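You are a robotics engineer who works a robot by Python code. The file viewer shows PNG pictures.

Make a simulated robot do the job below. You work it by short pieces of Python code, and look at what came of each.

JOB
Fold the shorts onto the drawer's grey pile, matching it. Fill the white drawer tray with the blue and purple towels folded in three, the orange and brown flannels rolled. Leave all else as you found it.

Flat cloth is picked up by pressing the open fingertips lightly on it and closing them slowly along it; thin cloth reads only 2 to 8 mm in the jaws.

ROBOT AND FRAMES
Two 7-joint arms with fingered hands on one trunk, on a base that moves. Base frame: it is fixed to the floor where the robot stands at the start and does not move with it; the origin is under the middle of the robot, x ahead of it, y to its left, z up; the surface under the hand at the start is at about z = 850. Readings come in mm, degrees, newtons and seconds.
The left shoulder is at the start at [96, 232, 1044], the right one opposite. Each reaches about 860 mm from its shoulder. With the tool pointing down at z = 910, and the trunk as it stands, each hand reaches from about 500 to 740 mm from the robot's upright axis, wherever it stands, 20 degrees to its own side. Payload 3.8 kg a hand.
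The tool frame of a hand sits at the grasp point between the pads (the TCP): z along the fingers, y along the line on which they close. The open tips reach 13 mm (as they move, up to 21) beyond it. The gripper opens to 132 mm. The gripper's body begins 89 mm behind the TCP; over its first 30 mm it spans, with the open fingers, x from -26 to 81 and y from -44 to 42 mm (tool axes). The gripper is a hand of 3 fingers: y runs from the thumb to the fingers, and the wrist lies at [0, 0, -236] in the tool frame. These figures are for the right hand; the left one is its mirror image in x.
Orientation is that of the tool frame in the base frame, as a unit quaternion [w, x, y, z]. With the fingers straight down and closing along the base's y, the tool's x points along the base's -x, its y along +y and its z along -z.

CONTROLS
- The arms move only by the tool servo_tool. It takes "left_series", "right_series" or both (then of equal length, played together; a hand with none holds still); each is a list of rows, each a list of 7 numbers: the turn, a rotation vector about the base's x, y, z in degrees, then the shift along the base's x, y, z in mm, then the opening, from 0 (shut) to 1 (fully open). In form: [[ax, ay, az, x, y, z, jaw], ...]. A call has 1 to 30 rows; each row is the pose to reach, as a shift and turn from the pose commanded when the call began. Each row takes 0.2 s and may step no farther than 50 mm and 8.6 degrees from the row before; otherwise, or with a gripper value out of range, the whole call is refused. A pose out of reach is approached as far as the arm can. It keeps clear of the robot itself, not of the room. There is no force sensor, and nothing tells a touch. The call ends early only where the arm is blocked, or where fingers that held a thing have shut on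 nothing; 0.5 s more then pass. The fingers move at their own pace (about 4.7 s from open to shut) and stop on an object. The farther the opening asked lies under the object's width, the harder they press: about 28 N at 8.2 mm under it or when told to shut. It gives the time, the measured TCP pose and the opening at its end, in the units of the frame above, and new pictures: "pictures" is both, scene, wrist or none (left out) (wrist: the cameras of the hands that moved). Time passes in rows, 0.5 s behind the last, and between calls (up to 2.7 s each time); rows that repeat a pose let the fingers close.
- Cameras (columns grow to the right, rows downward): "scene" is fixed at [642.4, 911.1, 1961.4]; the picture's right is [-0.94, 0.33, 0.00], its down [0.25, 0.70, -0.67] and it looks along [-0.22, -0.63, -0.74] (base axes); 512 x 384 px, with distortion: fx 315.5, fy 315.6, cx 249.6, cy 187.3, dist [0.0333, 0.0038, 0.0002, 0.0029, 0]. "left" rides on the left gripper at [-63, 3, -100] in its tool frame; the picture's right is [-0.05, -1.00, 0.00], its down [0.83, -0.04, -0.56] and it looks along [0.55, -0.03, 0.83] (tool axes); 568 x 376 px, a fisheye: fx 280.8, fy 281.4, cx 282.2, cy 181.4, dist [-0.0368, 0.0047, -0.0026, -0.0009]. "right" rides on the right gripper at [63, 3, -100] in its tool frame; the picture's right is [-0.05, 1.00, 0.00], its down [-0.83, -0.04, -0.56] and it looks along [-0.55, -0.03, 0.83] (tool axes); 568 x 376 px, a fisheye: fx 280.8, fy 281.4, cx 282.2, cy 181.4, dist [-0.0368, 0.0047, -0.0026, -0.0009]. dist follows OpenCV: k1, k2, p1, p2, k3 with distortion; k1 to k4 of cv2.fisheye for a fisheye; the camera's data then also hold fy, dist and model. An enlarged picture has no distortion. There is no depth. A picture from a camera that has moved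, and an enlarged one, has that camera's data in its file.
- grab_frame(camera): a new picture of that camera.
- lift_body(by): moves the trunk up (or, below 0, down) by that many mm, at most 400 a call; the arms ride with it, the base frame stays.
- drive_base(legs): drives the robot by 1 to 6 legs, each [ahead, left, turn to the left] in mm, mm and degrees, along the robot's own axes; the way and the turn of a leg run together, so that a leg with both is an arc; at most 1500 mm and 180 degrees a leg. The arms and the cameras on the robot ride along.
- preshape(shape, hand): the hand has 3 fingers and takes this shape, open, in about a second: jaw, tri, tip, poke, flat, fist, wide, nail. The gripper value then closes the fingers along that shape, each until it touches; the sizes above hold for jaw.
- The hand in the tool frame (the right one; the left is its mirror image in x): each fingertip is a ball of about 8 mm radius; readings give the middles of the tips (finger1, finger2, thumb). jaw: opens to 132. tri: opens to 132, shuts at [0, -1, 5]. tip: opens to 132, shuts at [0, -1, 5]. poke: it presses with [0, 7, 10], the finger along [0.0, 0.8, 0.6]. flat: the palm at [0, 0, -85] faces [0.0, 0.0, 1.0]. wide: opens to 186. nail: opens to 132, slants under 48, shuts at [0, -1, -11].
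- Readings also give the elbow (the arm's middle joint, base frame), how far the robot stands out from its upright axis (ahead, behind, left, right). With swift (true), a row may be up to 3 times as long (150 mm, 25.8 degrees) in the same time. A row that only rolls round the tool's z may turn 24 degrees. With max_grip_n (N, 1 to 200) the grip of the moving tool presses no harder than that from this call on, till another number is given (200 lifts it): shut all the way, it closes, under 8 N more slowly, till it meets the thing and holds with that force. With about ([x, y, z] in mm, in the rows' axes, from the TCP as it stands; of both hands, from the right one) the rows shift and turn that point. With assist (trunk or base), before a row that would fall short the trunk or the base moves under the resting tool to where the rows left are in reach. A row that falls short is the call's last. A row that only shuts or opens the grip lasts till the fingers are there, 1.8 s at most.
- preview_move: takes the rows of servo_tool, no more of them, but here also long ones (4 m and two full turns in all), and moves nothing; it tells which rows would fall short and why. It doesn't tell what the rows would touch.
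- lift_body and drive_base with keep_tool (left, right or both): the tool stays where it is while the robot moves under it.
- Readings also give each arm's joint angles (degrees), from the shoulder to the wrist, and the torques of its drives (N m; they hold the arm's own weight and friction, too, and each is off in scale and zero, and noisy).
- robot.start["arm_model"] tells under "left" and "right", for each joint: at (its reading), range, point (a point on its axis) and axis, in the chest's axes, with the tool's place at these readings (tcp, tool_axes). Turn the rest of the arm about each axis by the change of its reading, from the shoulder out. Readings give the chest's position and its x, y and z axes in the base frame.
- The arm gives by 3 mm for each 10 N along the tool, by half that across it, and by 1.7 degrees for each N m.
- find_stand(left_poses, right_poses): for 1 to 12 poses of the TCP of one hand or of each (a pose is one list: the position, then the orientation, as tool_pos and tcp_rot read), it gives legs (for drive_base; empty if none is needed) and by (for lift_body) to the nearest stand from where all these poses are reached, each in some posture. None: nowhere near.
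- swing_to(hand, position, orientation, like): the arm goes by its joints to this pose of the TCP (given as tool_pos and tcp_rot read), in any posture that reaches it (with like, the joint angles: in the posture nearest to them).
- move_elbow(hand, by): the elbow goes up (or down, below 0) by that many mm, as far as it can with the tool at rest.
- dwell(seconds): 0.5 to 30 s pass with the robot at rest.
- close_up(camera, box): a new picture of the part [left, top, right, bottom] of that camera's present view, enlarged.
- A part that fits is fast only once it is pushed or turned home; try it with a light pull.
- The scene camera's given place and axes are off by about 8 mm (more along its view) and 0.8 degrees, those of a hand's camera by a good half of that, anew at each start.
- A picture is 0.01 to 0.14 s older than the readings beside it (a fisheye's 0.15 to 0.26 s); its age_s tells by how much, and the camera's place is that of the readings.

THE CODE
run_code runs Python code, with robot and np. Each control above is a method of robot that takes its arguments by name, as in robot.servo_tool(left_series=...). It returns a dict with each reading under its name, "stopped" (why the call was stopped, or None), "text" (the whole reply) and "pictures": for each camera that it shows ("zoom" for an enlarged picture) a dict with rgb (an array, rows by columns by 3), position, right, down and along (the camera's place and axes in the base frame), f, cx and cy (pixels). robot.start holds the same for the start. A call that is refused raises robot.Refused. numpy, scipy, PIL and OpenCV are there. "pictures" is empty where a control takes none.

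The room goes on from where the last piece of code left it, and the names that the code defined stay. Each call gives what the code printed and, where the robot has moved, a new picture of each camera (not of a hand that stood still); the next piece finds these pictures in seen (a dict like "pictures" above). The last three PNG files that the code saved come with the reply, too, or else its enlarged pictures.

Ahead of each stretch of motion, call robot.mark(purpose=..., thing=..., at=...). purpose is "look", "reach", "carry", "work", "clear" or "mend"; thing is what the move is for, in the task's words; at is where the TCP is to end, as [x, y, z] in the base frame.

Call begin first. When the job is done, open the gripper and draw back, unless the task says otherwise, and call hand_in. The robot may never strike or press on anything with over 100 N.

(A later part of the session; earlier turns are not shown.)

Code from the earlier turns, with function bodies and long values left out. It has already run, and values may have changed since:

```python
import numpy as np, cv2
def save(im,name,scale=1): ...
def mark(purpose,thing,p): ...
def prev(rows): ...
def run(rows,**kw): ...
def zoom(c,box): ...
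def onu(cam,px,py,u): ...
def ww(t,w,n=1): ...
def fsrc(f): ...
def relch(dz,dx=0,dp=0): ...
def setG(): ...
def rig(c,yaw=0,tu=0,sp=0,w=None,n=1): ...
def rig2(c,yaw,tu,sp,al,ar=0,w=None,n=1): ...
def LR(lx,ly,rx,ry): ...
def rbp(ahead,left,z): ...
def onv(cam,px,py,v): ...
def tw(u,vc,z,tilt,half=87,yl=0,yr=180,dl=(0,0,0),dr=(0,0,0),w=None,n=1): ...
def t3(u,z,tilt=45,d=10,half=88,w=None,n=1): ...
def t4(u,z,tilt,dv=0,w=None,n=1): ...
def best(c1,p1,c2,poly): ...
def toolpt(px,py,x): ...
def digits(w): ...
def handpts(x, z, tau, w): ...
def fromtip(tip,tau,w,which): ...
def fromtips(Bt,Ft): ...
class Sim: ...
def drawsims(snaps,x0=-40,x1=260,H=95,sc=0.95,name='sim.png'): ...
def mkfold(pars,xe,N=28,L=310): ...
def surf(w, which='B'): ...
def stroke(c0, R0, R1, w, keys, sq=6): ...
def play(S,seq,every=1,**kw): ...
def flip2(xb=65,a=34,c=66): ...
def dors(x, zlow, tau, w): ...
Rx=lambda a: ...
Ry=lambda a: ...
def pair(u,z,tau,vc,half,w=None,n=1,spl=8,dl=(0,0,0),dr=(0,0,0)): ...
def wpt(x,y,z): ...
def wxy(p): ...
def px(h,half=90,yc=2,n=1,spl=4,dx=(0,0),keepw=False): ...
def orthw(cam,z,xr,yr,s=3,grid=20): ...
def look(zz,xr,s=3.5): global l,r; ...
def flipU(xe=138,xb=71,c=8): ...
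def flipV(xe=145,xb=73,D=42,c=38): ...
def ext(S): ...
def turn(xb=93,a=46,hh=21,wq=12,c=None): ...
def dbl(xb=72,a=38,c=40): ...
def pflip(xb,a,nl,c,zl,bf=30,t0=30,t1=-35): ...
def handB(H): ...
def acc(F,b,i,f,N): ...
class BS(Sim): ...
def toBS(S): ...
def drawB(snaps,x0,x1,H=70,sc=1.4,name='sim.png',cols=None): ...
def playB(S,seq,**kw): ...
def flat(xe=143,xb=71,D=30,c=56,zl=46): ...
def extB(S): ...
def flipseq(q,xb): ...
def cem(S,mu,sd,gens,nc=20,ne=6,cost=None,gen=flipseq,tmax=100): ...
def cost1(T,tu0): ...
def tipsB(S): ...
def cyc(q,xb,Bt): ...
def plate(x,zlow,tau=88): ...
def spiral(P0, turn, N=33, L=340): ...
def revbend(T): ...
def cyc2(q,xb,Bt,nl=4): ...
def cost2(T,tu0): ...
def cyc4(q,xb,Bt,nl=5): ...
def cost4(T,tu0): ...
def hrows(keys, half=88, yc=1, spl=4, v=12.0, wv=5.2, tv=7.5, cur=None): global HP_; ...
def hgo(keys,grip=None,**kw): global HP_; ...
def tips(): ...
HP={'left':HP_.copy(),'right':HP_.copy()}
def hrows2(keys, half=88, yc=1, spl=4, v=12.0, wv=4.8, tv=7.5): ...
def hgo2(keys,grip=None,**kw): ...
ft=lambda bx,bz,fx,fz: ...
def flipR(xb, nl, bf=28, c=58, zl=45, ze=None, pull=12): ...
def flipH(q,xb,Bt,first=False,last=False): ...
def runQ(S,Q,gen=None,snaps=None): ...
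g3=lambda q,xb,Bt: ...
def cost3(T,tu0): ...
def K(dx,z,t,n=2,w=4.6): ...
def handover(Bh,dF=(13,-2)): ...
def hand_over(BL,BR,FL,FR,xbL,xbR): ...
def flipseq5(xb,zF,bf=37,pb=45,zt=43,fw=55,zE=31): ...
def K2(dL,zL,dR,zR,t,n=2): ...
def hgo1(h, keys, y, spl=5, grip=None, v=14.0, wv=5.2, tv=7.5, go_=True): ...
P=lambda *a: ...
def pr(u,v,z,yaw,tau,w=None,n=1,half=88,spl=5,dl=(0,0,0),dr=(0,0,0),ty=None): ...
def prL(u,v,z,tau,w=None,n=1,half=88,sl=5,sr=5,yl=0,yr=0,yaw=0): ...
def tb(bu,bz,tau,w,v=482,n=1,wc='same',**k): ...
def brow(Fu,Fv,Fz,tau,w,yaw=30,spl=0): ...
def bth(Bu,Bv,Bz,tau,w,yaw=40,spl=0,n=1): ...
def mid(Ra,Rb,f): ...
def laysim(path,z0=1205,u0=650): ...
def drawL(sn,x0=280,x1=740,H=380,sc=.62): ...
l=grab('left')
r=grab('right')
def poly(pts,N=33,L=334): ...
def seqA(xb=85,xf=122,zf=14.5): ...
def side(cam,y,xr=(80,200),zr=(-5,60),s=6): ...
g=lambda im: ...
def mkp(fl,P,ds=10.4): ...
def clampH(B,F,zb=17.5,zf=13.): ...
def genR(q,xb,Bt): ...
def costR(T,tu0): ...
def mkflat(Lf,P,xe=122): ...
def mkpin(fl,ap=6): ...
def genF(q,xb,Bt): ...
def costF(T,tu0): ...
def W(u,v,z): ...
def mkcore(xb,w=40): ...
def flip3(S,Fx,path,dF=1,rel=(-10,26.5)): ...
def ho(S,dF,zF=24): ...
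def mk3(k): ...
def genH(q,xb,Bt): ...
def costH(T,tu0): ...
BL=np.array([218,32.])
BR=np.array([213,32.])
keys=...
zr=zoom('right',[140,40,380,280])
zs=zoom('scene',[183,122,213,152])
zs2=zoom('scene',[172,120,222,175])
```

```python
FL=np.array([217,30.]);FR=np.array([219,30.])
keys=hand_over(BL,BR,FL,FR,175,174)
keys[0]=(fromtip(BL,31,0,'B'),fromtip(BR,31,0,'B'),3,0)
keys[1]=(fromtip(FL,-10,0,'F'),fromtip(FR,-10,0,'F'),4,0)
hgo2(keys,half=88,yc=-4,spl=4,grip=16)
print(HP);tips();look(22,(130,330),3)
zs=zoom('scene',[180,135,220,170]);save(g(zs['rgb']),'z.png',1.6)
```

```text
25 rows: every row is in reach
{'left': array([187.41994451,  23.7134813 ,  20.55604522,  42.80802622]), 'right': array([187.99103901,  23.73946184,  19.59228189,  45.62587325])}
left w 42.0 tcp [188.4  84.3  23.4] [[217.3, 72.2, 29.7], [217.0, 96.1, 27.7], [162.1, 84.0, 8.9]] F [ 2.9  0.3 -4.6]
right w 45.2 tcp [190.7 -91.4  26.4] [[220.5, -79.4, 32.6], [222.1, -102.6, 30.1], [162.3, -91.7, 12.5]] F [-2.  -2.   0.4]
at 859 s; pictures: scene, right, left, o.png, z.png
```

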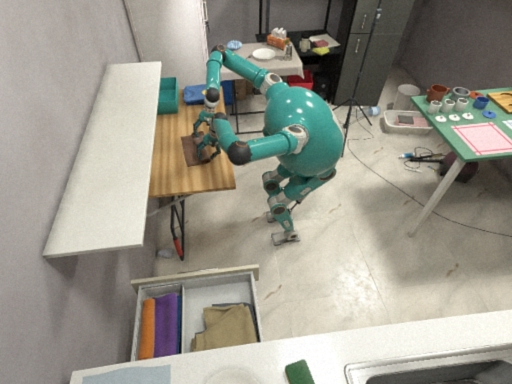

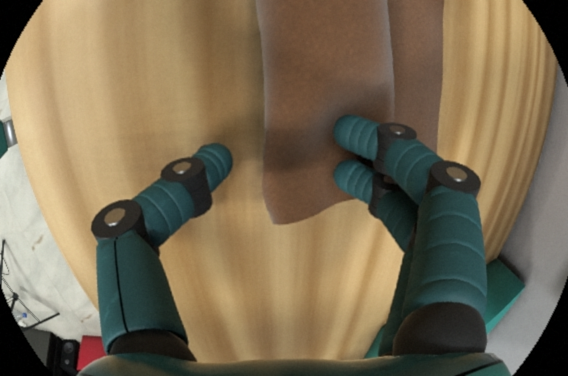

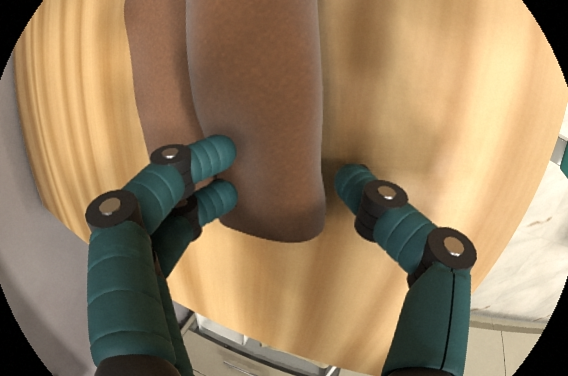

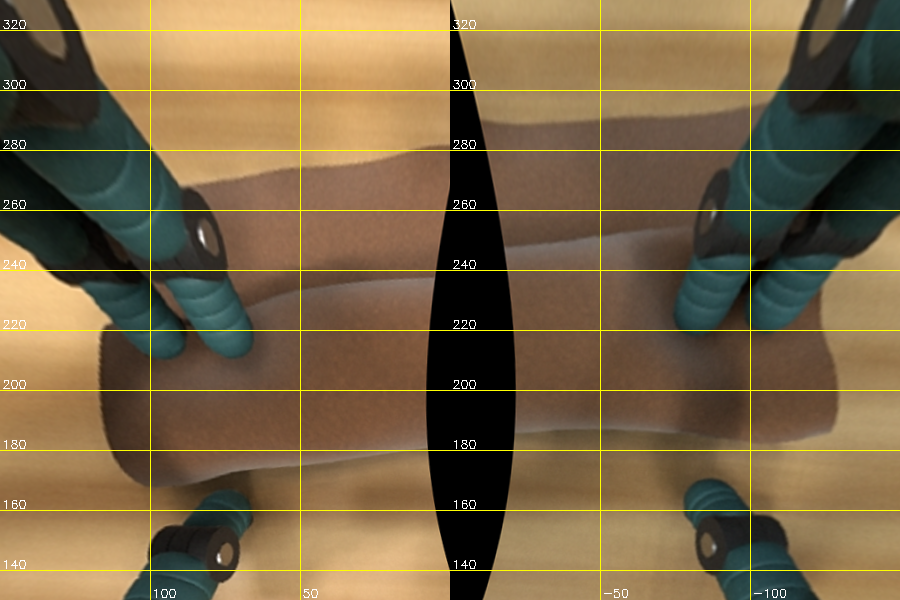

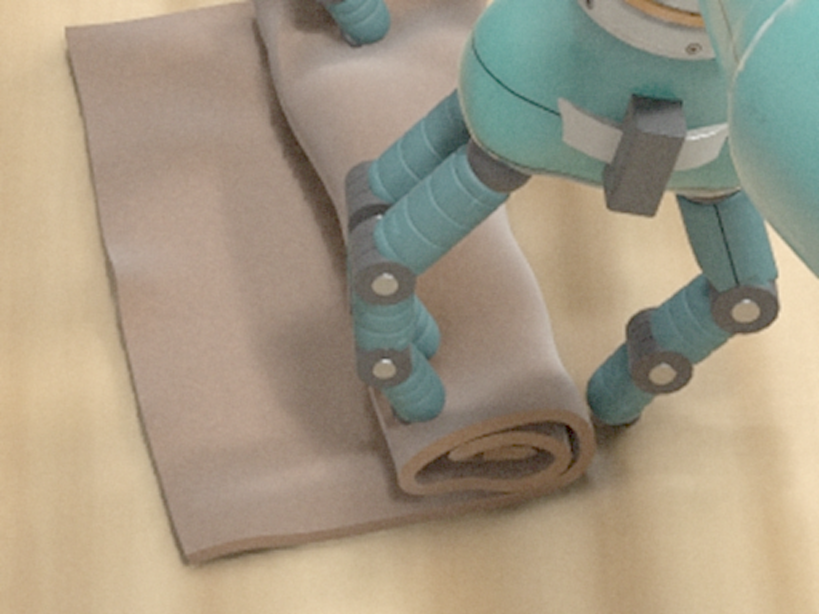

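```python
hL=ft(188,12.5,216,29.5);hR=ft(194,13,219,29.5)
hgo2([(hL,hR,7,'close'),(hL,hR,2,0)],half=88,yc=-4,spl=5,grip=16)
print(HP);tips();look(24,(130,330),3)
zs=zoom('scene',[180,135,220,170]);save(g(zs['rgb']),'z.png',1.6)
```

```text
9 rows: every row is in reach
{'left': array([199.6645984 ,  24.84654382,  31.26373169,  15.75667871]), 'right': array([204.02121006,  25.00574233,  33.42481118,  12.9541316 ])}
left w 17.0 tcp [199.8  84.2  24.5] [[213.8, 71.9, 29.1], [218.0, 95.7, 28.4], [189.6, 83.1, 14.4]] F [ 1.8 -0.3 -2.3]
right w 10.0 tcp [205.8 -91.4  28.1] [[214.8, -79.2, 30.0], [217.6, -102.9, 29.1], [198.8, -90.6, 21.9]] F [-3.8 -2.3  1.7]
at 861 s; pictures: scene, right, left, o.png, z.png
```

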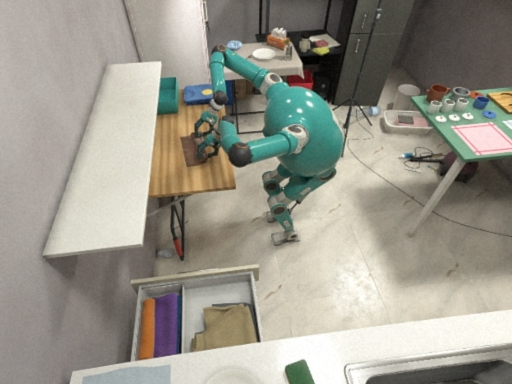

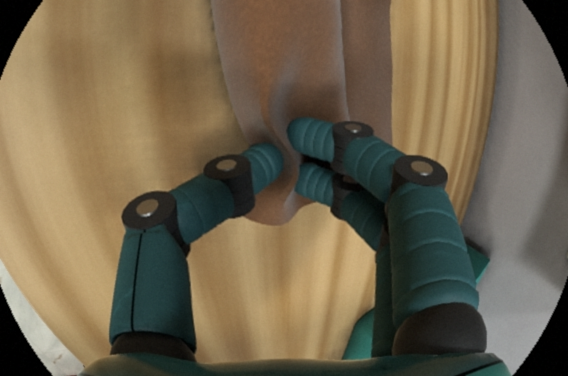

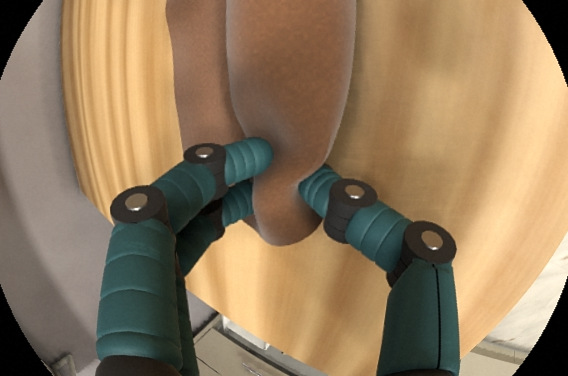

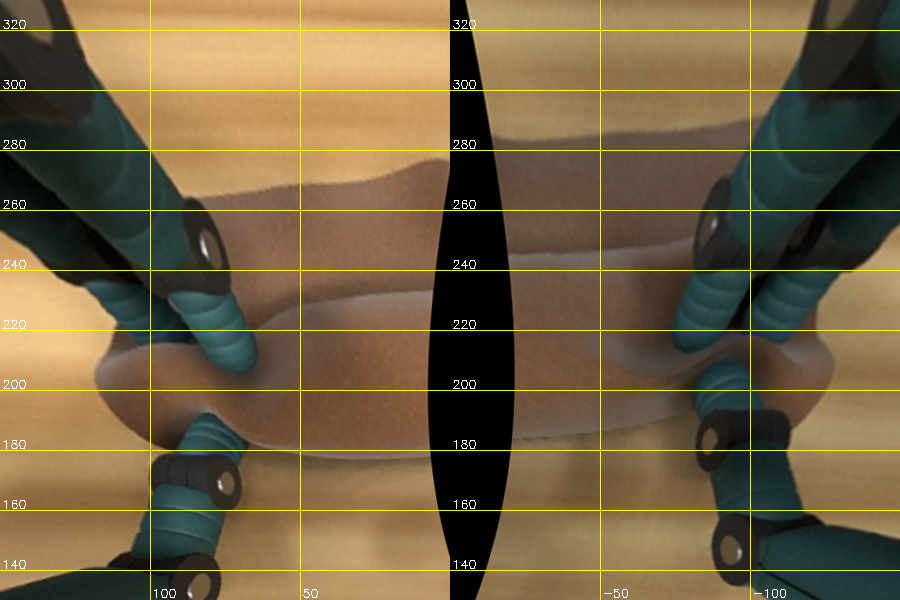

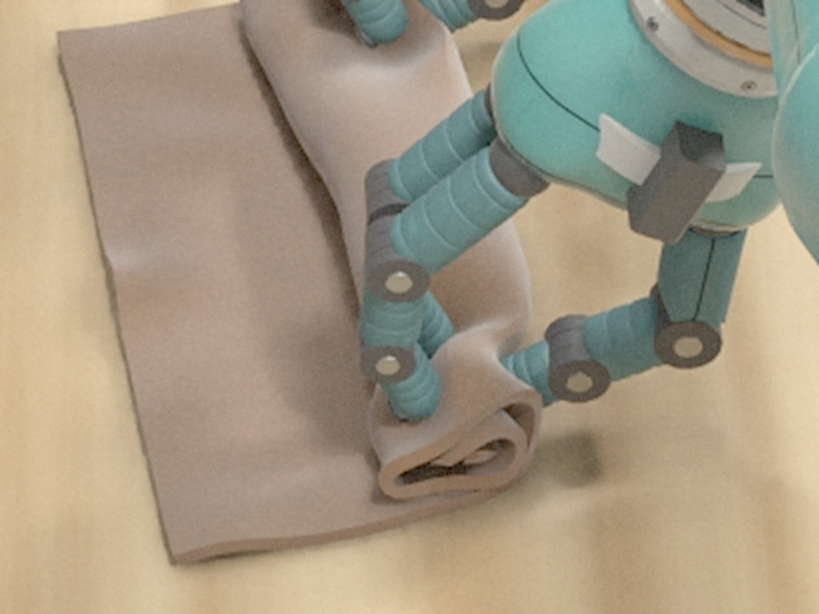

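```python
xL,xR=180,162
mark('work','brown flannel',tuple(wpt(235,-92,36)))
keys=[K2(14,31,34,33,26,1),K2(-4,38,-5,45,10,3),K2(7,42,8,53,-5),K2(21,43,26,55,-21),K2(35,40,46,49,-31),K2(47,36,62,40,-37),K2(55,33,73,33,-38,1)]
hgo2(keys,half=89,yc=-4,spl=5)
print(HP);tips();look(28,(150,330),3)
save(np.hstack([g(l['rgb']),g(r['rgb'])]),'h.png',1.5)
zs=zoom('scene',[172,120,232,175]);save(g(zs['rgb']),'z.png',1.5)
```

```text
18 rows: every row is in reach
{'left': array([235. ,  33. , -38. ,   4.6]), 'right': array([235. ,  33. , -38. ,   4.6])}
left w 14.2 tcp [235.5  84.3  32. ] [[242.1, 72.1, 23.6], [242.2, 95.7, 20.4], [222.4, 83.4, 38.0]] F [ -0.8  -2.6 -14.5]
right w 5.5 tcp [236.9 -92.   35.9] [[241.7, -79.1, 29.1], [240.3, -103.3, 26.8], [227.1, -92.7, 39.8]] F [ -4.7   0.8 -11.5]
at 866 s; pictures: scene, right, left, o.png, h.png, z.png
```

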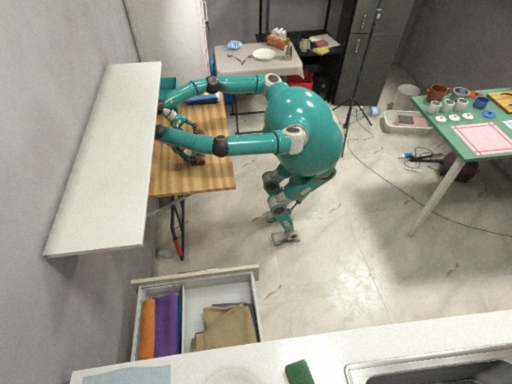

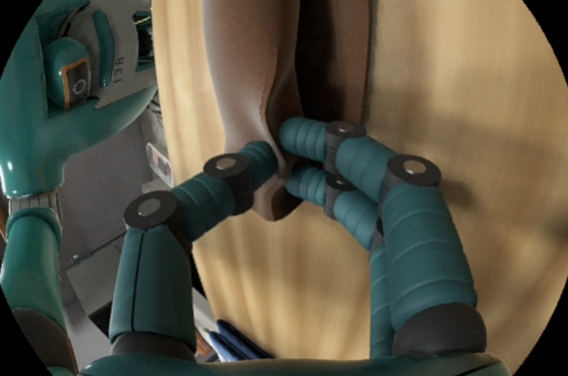

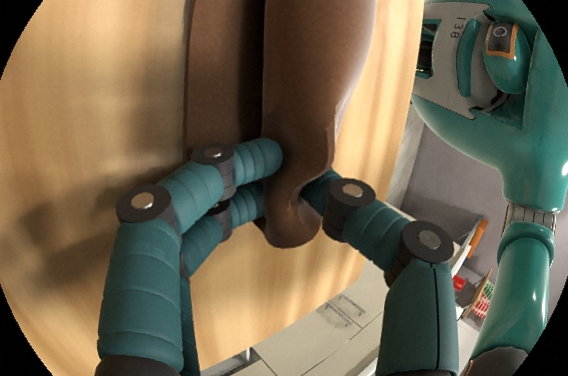

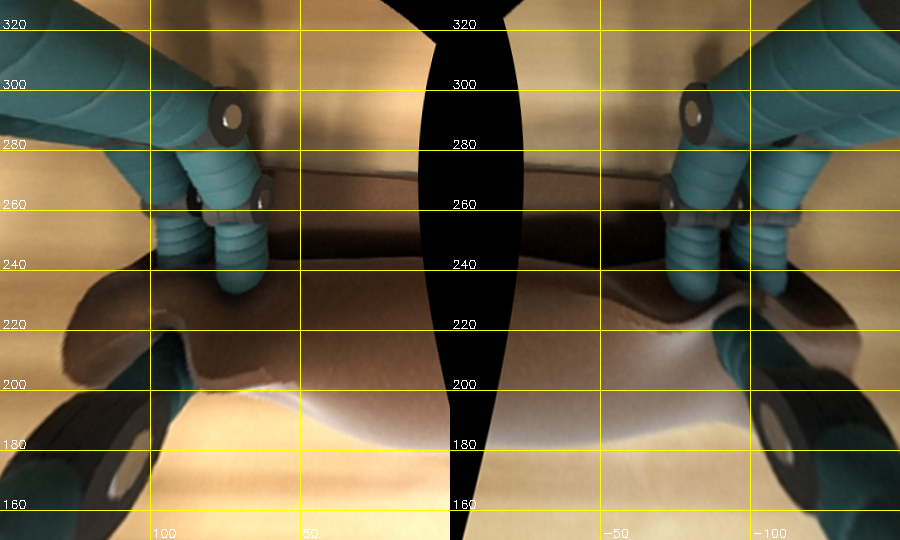

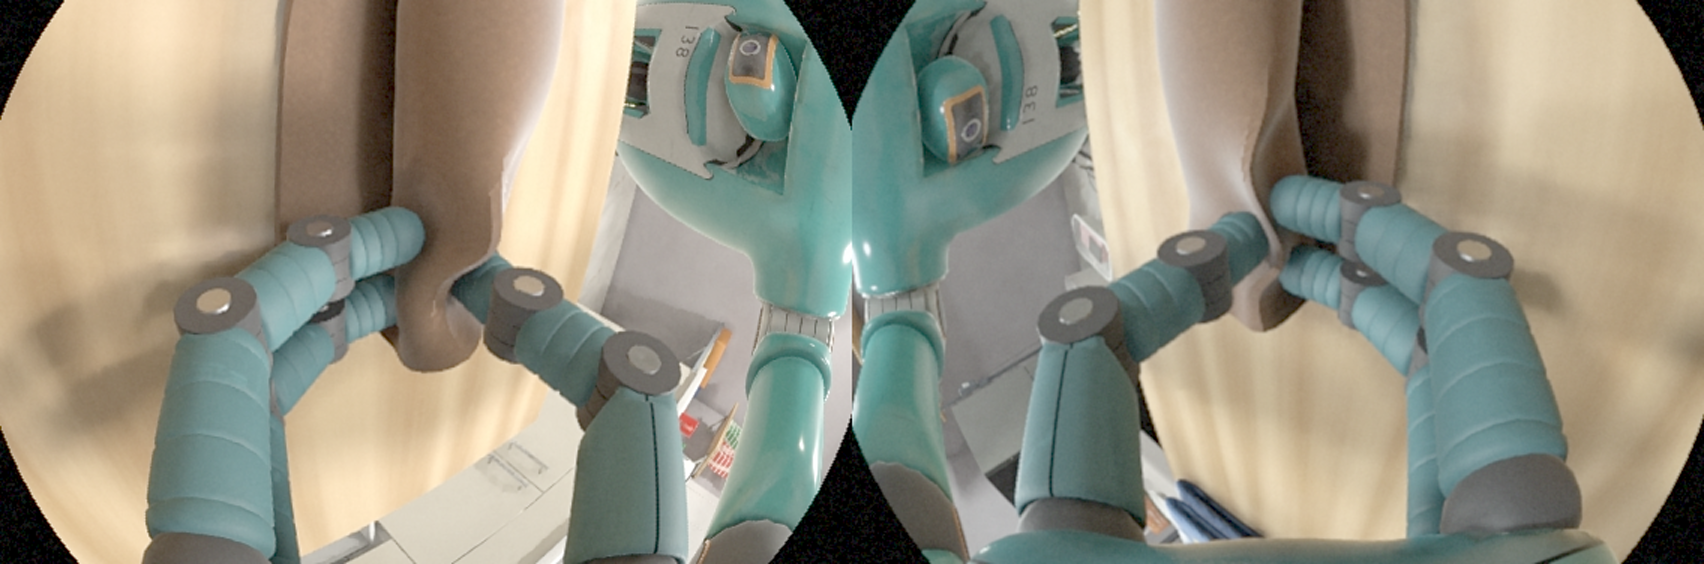

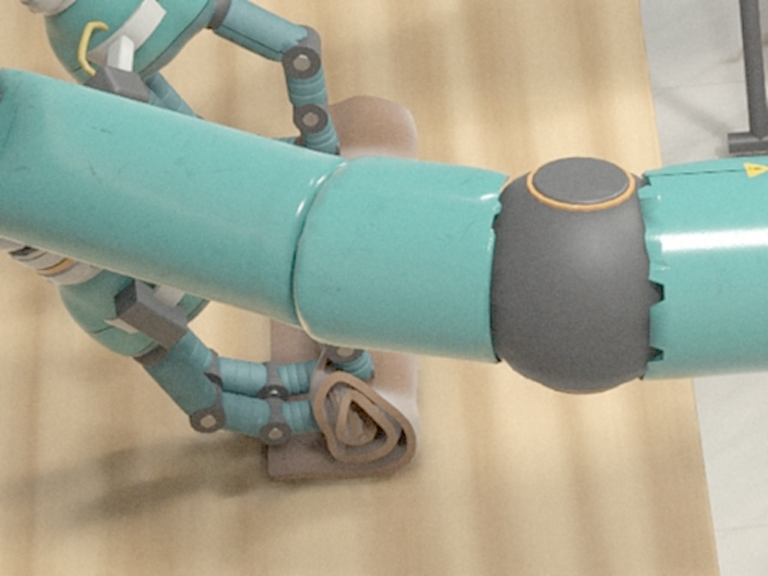

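```python
BL=np.array([227,33.5]);BR=np.array([226,33.5])
keys=[(ft(*BL+[-4,5],*BL+[25,-11]),ft(*BR+[-1,3],*BR+[25,-10]),3,17),
      (ft(*BL,*BL+[39,-8]),ft(*BR,*BR+[38,-6]),2),
      (fromtip(BL,10,22,'B'),fromtip(BR,10,22,'B'),2),
      (fromtip(BL,31,16,'B'),fromtip(BR,31,16,'B'),2)]
hgo2(keys,half=88,yc=-4,spl=5)
print(HP);tips();look(24,(150,330),3)
zs=zoom('scene',[180,135,220,170]);save(g(zs['rgb']),'z.png',1.6)
zs2=zoom('scene',[172,120,222,175]);save(orthw(zs2,20,(150,330),(-150,150),3),'c.png',1)
```

```text
12 rows: every row is in reach
{'left': array([238.82558912,  45.85538109,  31.        ,  16.        ]), 'right': array([237.82558912,  45.85538109,  31.        ,  16.        ])}
left w 13.0 tcp [240.4  84.3  45.4] [[249.8, 72.2, 48.2], [250.0, 96.0, 47.0], [231.4, 84.1, 39.0]] F [-0.7  2.8 -1.5]
right w 15.5 tcp [239.6 -91.3  48. ] [[255.3, -78.7, 52.6], [256.1, -102.9, 50.6], [227.4, -91.3, 35.5]] F [-6.8 -4.1  2.9]
at 869 s; pictures: scene, right, left, o.png, z.png, c.png
```

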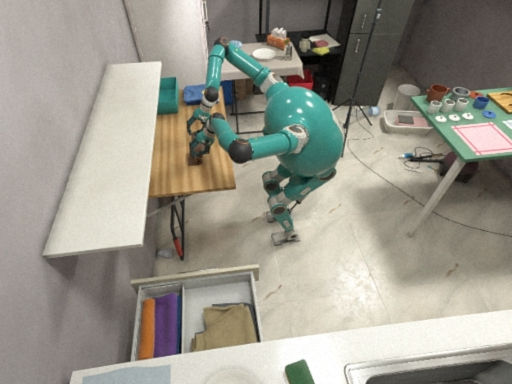

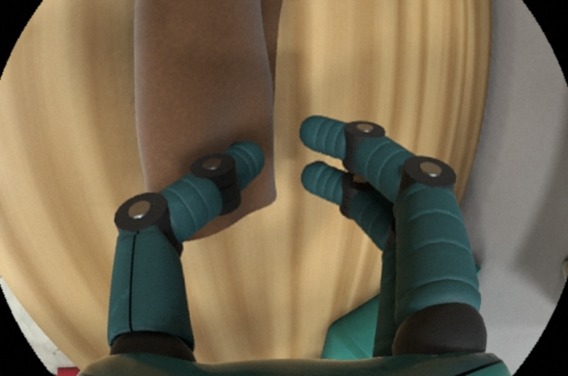

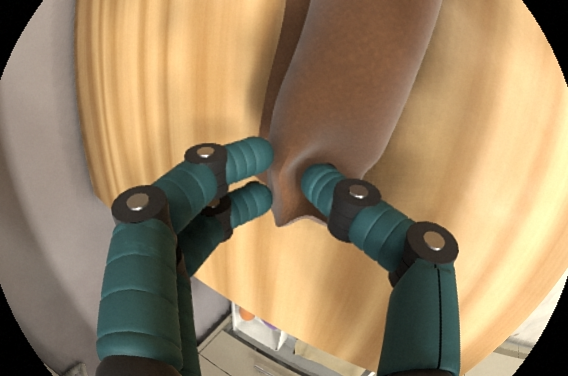

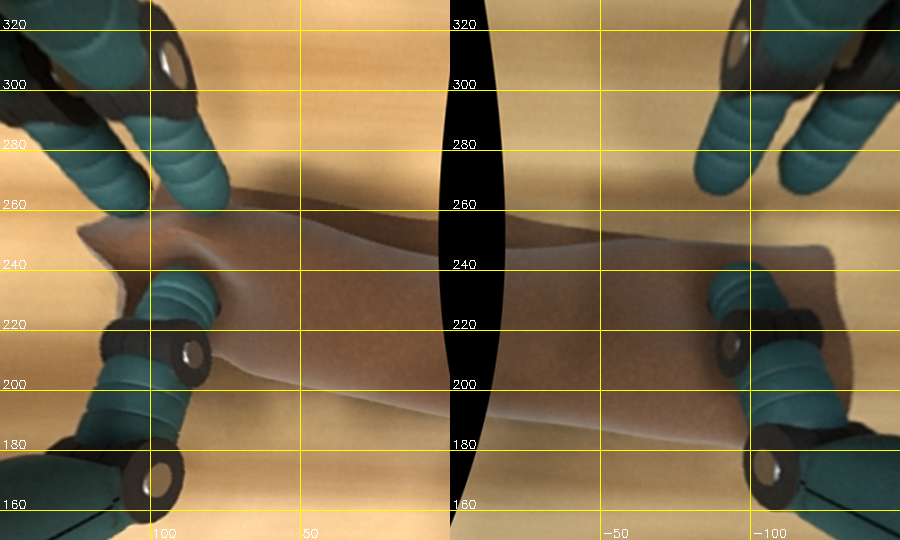

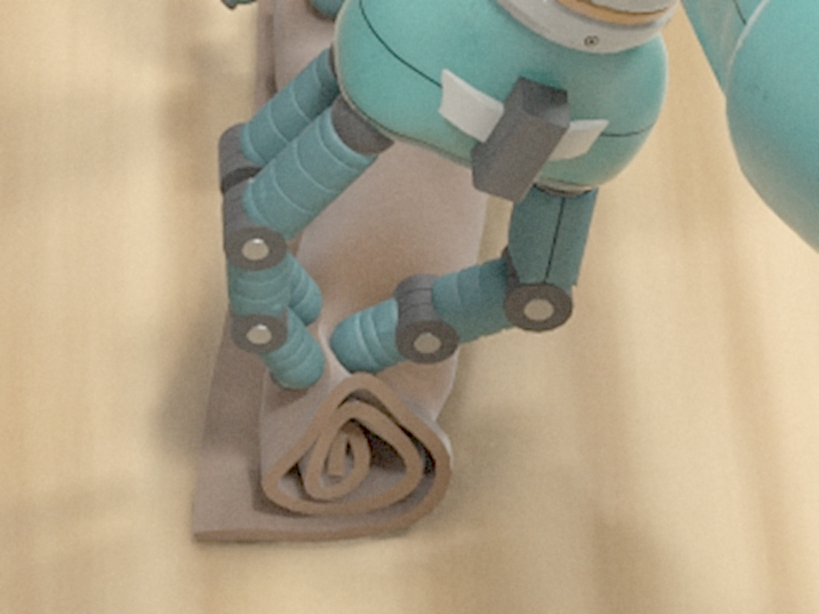

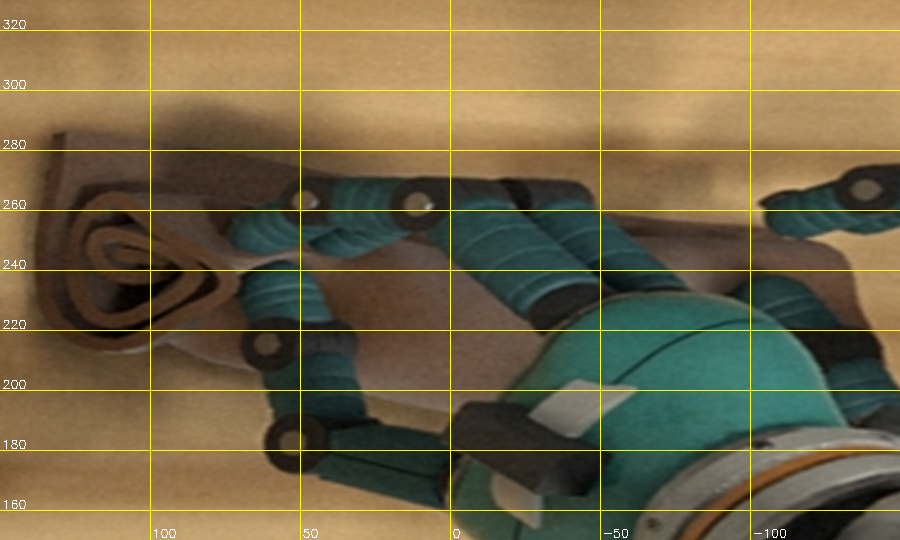

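```python
FL=np.array([240,31.5]);FR=np.array([221,31.])
keys=hand_over(BL,BR,FL,FR,203,172)
keys[0]=(fromtip(BL+[0,1],28,0,'B'),fromtip(BR,31,0,'B'),3,0)
keys[1]=(fromtip(FL,-10,0,'F'),fromtip(FR,-10,0,'F'),4,0)
hgo2(keys,half=88,yc=-4,spl=4,grip=8)
print(HP);tips();look(24,(130,330),3)
zs=zoom('scene',[180,135,220,170]);save(g(zs['rgb']),'z.png',1.6)
zs2=zoom('scene',[172,120,222,175]);save(orthw(zs2,20,(150,330),(-150,150),3),'c.png',1)
```

```text
25 rows: every row is in reach
{'left': array([212.68361907,  24.36713011,  23.80594352,  38.74271253]), 'right': array([188.01642725,  24.24841287,  19.24952587,  49.73080248])}
left w 38.0 tcp [213.   83.7  23.6] [[239.8, 71.0, 31.1], [241.6, 96.4, 29.9], [189.1, 83.5, 8.6]] F [ 2.3  1.1 -2.1]
right w 47.5 tcp [188.1 -90.2  33.8] [[219.0, -77.1, 40.2], [220.6, -101.7, 38.9], [158.3, -89.4, 19.6]] F [-8.1 -4.2 16.7]
at 875 s; pictures: scene, right, left, o.png, z.png, c.png
```

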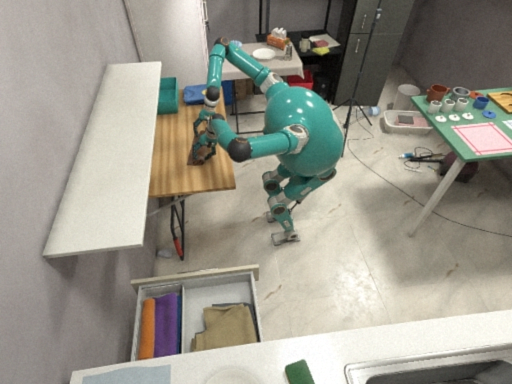

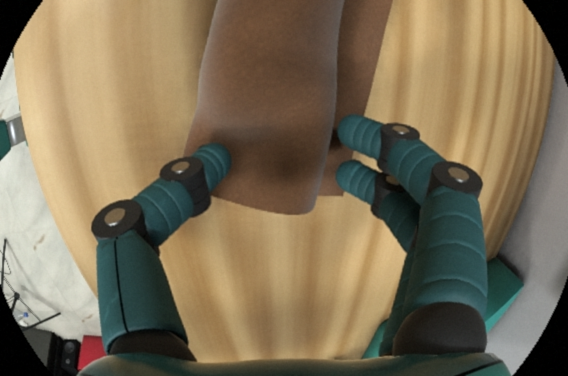

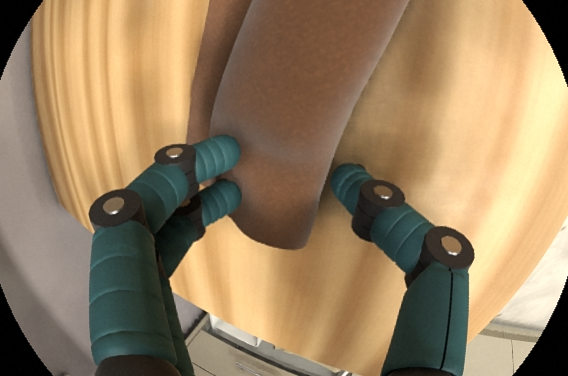

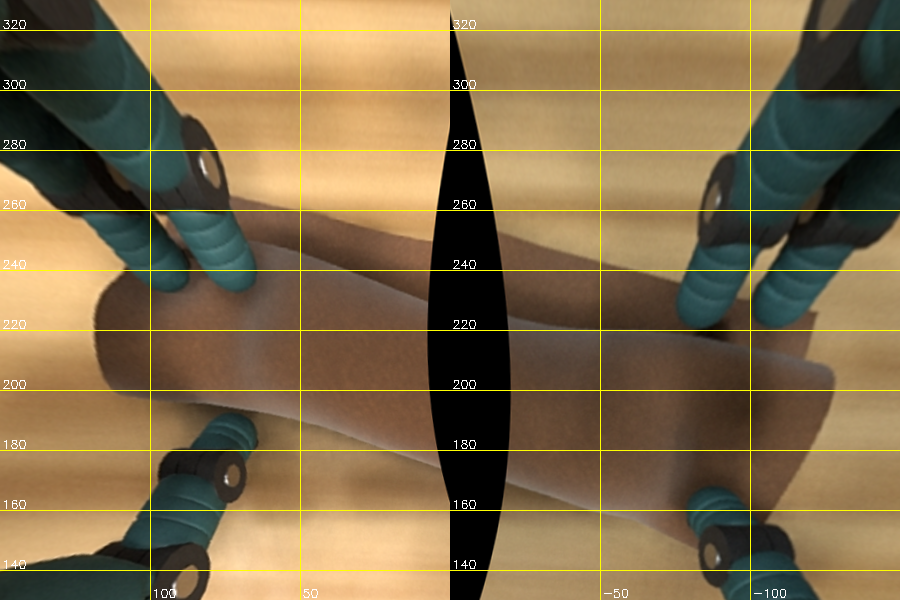

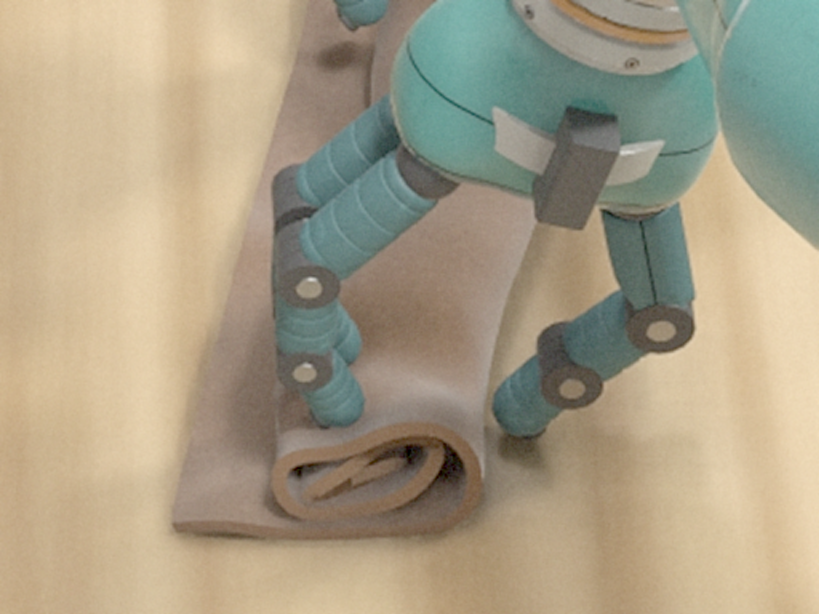

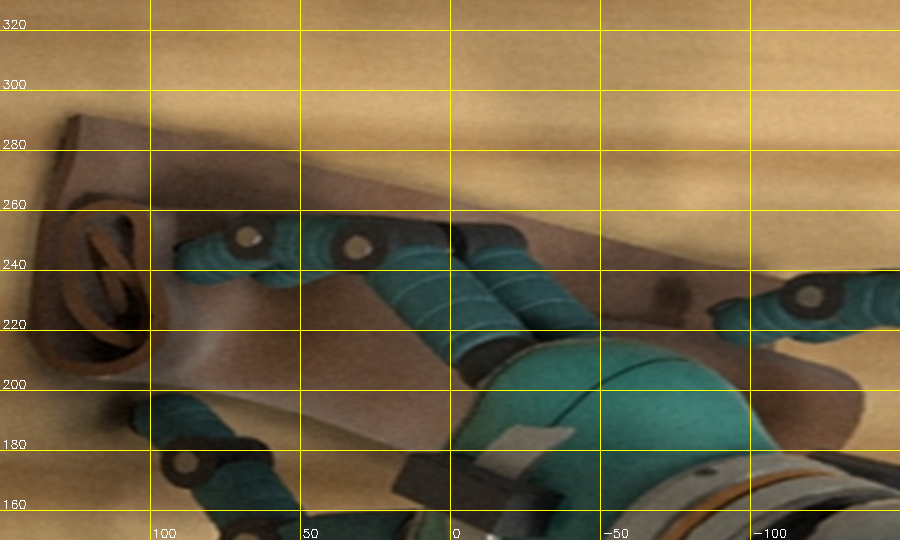

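```python
mark('mend','brown flannel',tuple(wpt(153,-88,27)))
hgo1('right',[(ft(157,34,216,62),2),(ft(123,31,185,58),3),(ft(120,13,185,36),2)],-89,spl=4)
tips();look(24,(100,300),3)
```

```text
8 rows: every row is in reach
left w 38.0 tcp [213.9  83.3  23.5] [[240.7, 70.6, 31.0], [240.8, 94.5, 28.6], [190.0, 83.1, 8.5]] F [-0.2  2.  -0.7]
right w 52.5 tcp [152.4 -88.2  31.6] [[185.7, -75.8, 38.9], [185.7, -99.6, 36.7], [121.2, -88.3, 16.5]] F [-4.1 -3.2  4.4]
at 877 s; pictures: scene, right, o.png
```

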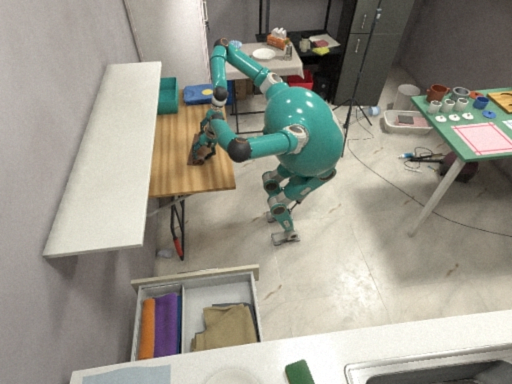

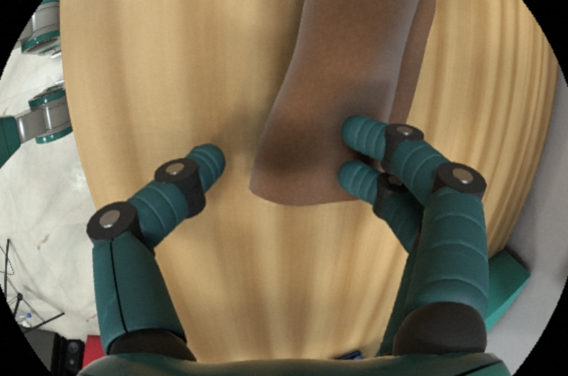

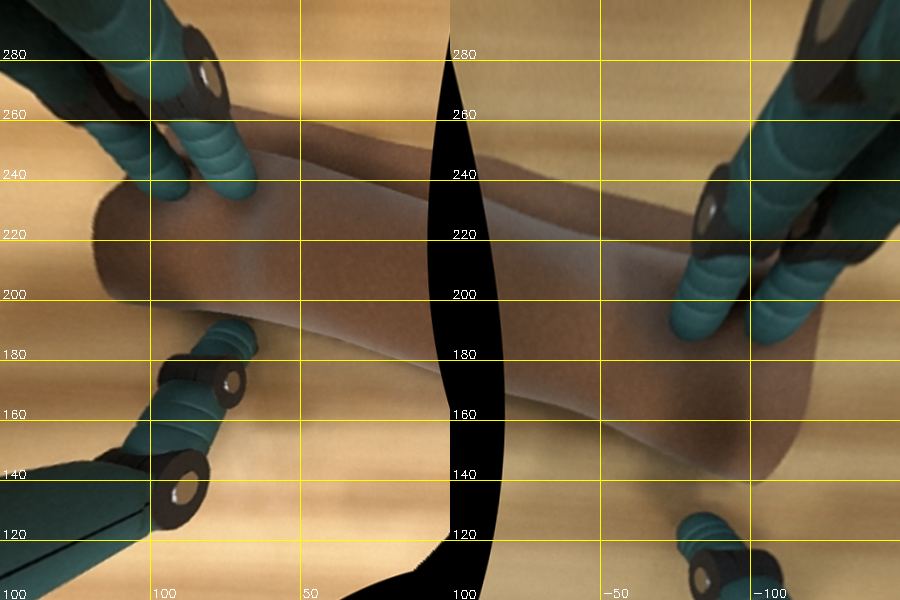

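```python
mark('work','brown flannel',tuple(wpt(170,-88,28)))
hL=ft(212,13,239,31);hR=ft(158,13,184,31)
hgo2([(list(HP['left']),ft(122,9.5,185,31),1),(hL,hR,8,'close'),(hL,hR,2,0)],half=86,yc=-2,spl=5,grip=16)
print(HP);tips();look(24,(100,300),3)
zs=zoom('scene',[180,135,220,170]);save(g(zs['rgb']),'z.png',1.6)
```

```text
11 rows: every row is in reach
{'left': array([223.00384912,  25.74422632,  33.69006753,  15.44996148]), 'right': array([168.4385551 ,  25.69986486,  34.69515353,  14.6227766 ])}
left w 15.2 tcp [224.   83.6  25.5] [[235.2, 70.9, 29.1], [238.5, 94.9, 29.1], [215.4, 83.2, 18.1]] F [ 0.3 -0.1 -1. ]
right w 13.8 tcp [170.  -87.   29.4] [[182.1, -74.6, 33.9], [184.5, -99.3, 33.4], [162.9, -86.5, 22.4]] F [-4.8 -2.9  5.6]
at 880 s; pictures: scene, right, left, o.png, z.png
```

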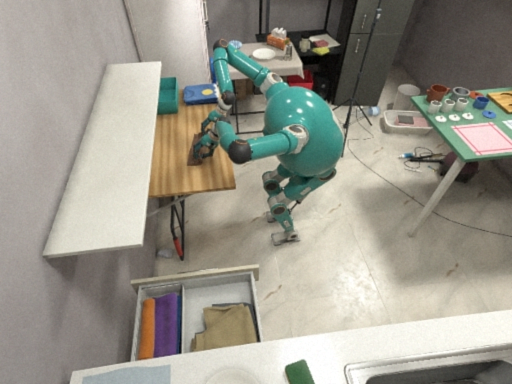

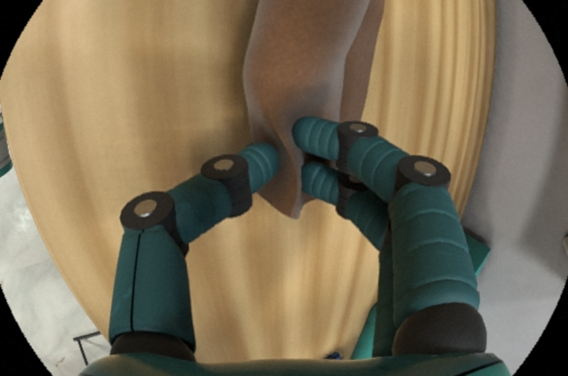

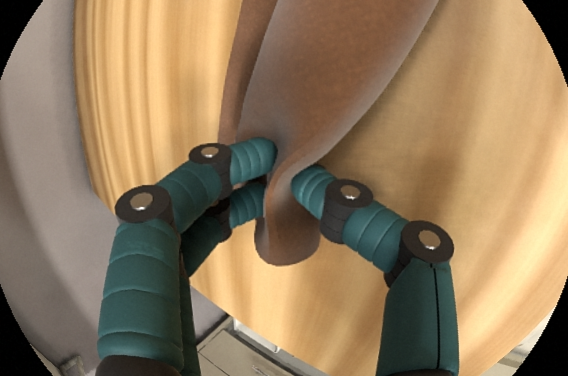

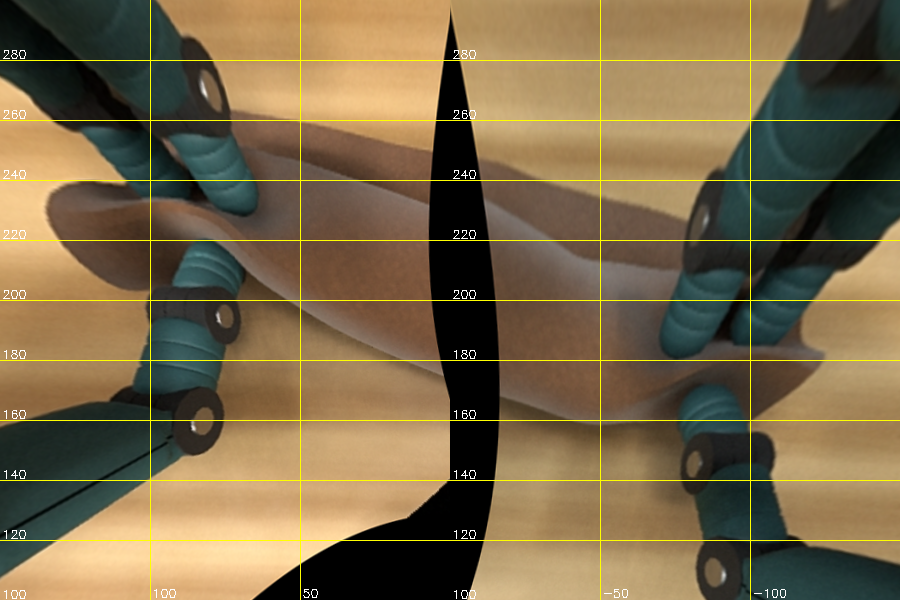

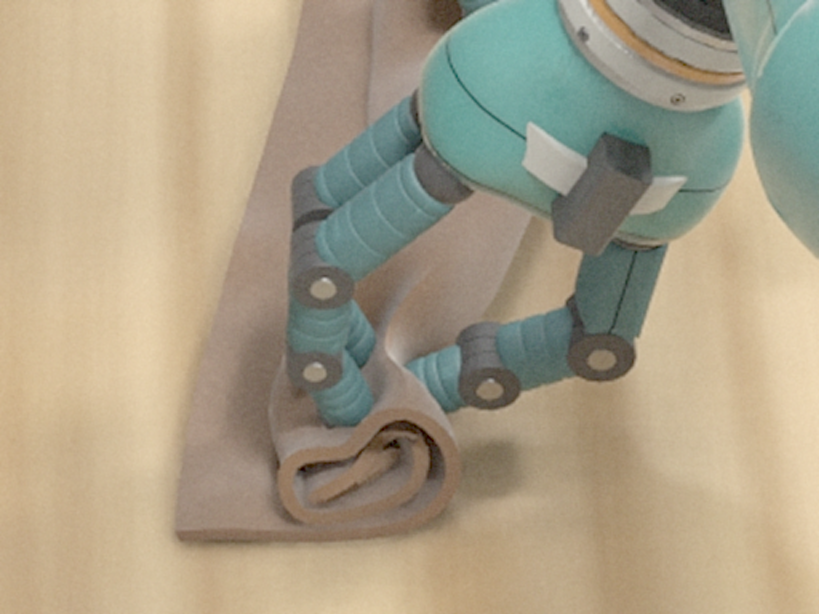

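```python
xL,xR=172,164
mark('work','brown flannel',tuple(wpt(235,-90,36)))
keys=[K2(44,32,3,33,28,1),K2(-4,40,-5,43,10,4),K2(7,45,8,50,-5),K2(23,47,26,52,-21),K2(40,43,46,47,-31),K2(55,38,62,39,-37),K2(64,34,72,34,-38,1)]
rows,h=hrows2(keys[:1],half=86.5,yc=-2,spl=5);H_=dict(HP);HP['left'],HP['right']=h
rows2,h2=hrows2(keys[1:],half=89,yc=-2,spl=5);HP.update(H_)
for k in rows: rows[k]+=rows2[k]
if prev(rows): run(rows);HP['left'],HP['right']=h2
print(HP);tips();look(28,(150,330),3)
save(np.hstack([g(l['rgb']),g(r['rgb'])]),'h.png',1.5)
zs=zoom('scene',[172,120,232,175]);save(g(zs['rgb']),'z.png',1.5)
```

```text
18 rows: every row is in reach
{'left': array([236. ,  34. , -38. ,   4.6]), 'right': array([236. ,  34. , -38. ,   4.6])}
left w 10.5 tcp [236.7  87.1  33.2] [[242.7, 75.0, 26.2], [241.5, 98.9, 23.4], [225.5, 87.3, 38.5]] F [ -2.5  -2.2 -14.5]
right w 10.0 tcp [238.4 -90.   37.3] [[244.4, -78.4, 30.8], [244.2, -101.7, 26.7], [227.5, -90.2, 42.5]] F [ -5.    0.9 -11.6]
at 885 s; pictures: scene, right, left, o.png, h.png, z.png
```

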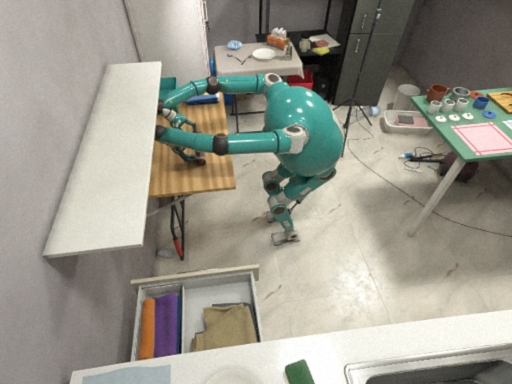

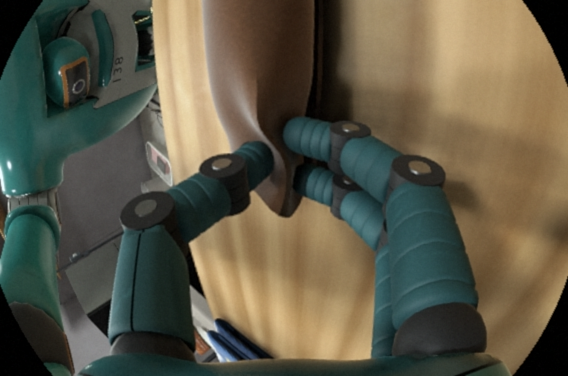

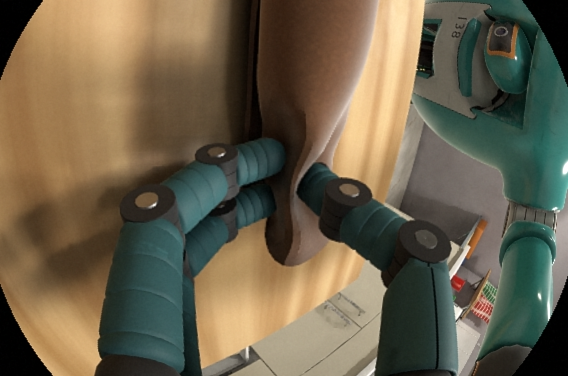

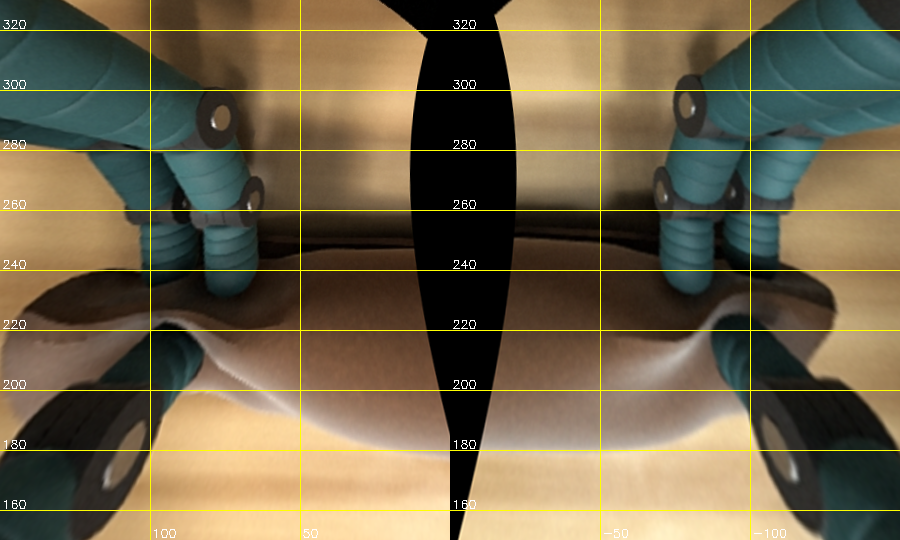

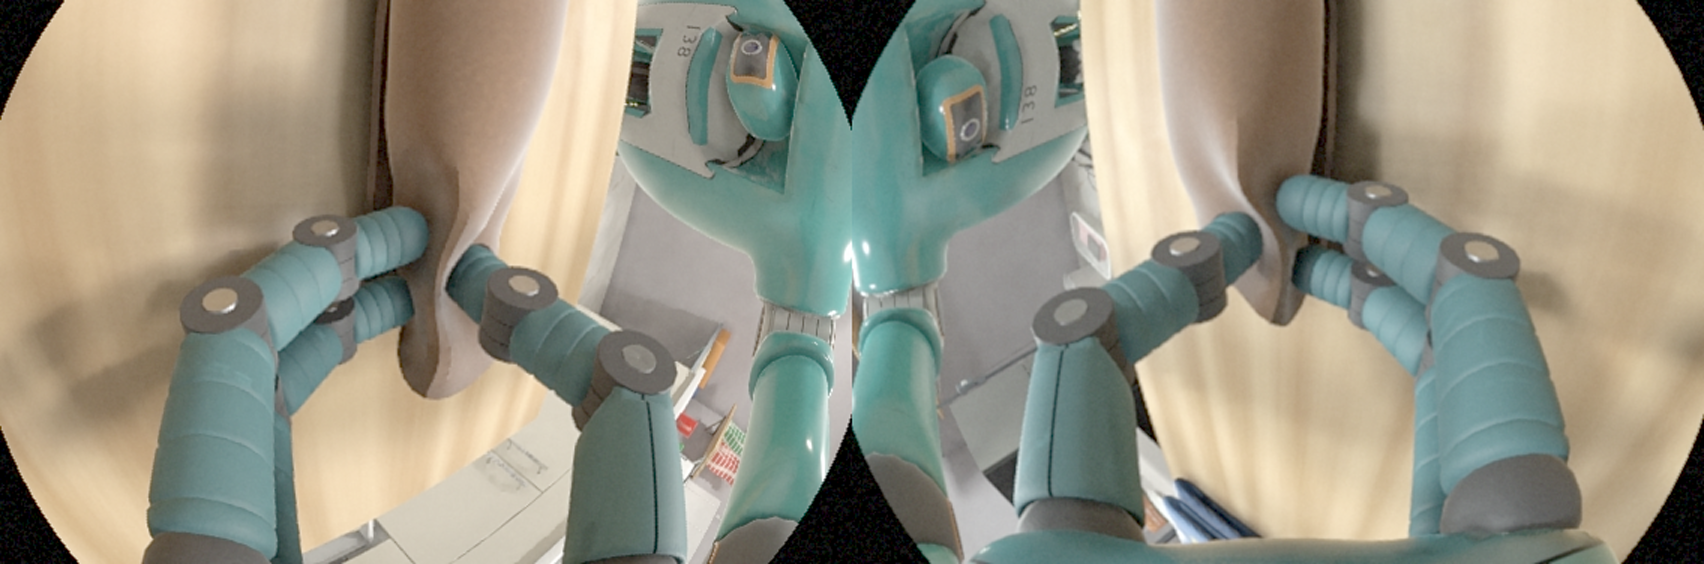

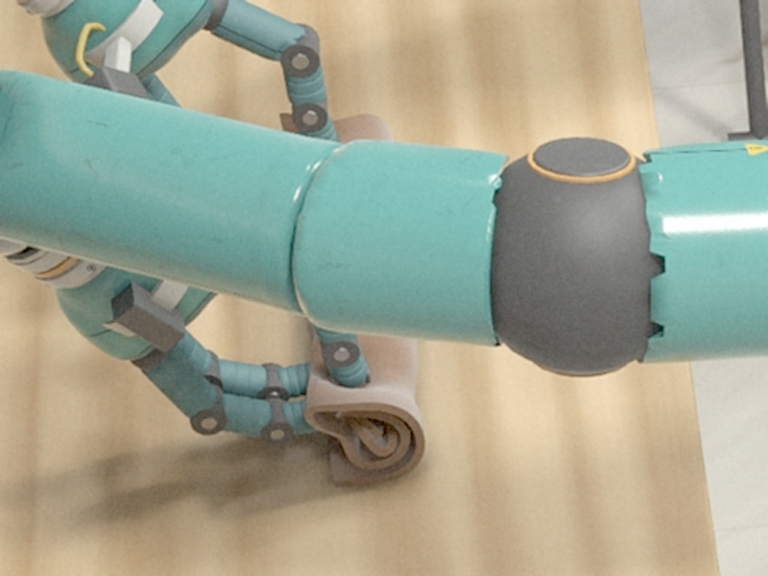

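```python
keys=[(ft(226,39,257,23),ft(226,39,257,23),3,20),
      (ft(238,37,278,25),ft(238,37,278,25),2),
      (ft(250,36,298,33),ft(250,36,298,33),3)]
hgo2(keys,half=89,yc=-2,spl=5,grip=8)
print(HP);tips();look(24,(160,340),3)
zs=zoom('scene',[176,135,216,170]);save(g(zs['rgb']),'z.png',1.6)
zs2=zoom('scene',[172,120,222,175]);save(orthw(zs2,20,(160,340),(-150,150),3),'c.png',1)
```

```text
8 rows: every row is in reach
{'left': array([274.28070229,  38.9912366 ,  -3.57633437,  31.09365863]), 'right': array([274.28070229,  38.9912366 ,  -3.57633437,  31.09365863])}
left w 31.0 tcp [275.4  87.2  38.8] [[298.2, 74.7, 32.4], [299.1, 98.9, 31.5], [248.7, 87.0, 36.8]] F [  3.3  -2.2 -11.6]
right w 30.5 tcp [276.1 -90.6  42. ] [[298.7, -77.7, 36.3], [299.3, -102.0, 34.8], [251.3, -90.1, 39.3]] F [-2.4  0.7 -7.4]
at 887 s; pictures: scene, right, left, o.png, z.png, c.png
```

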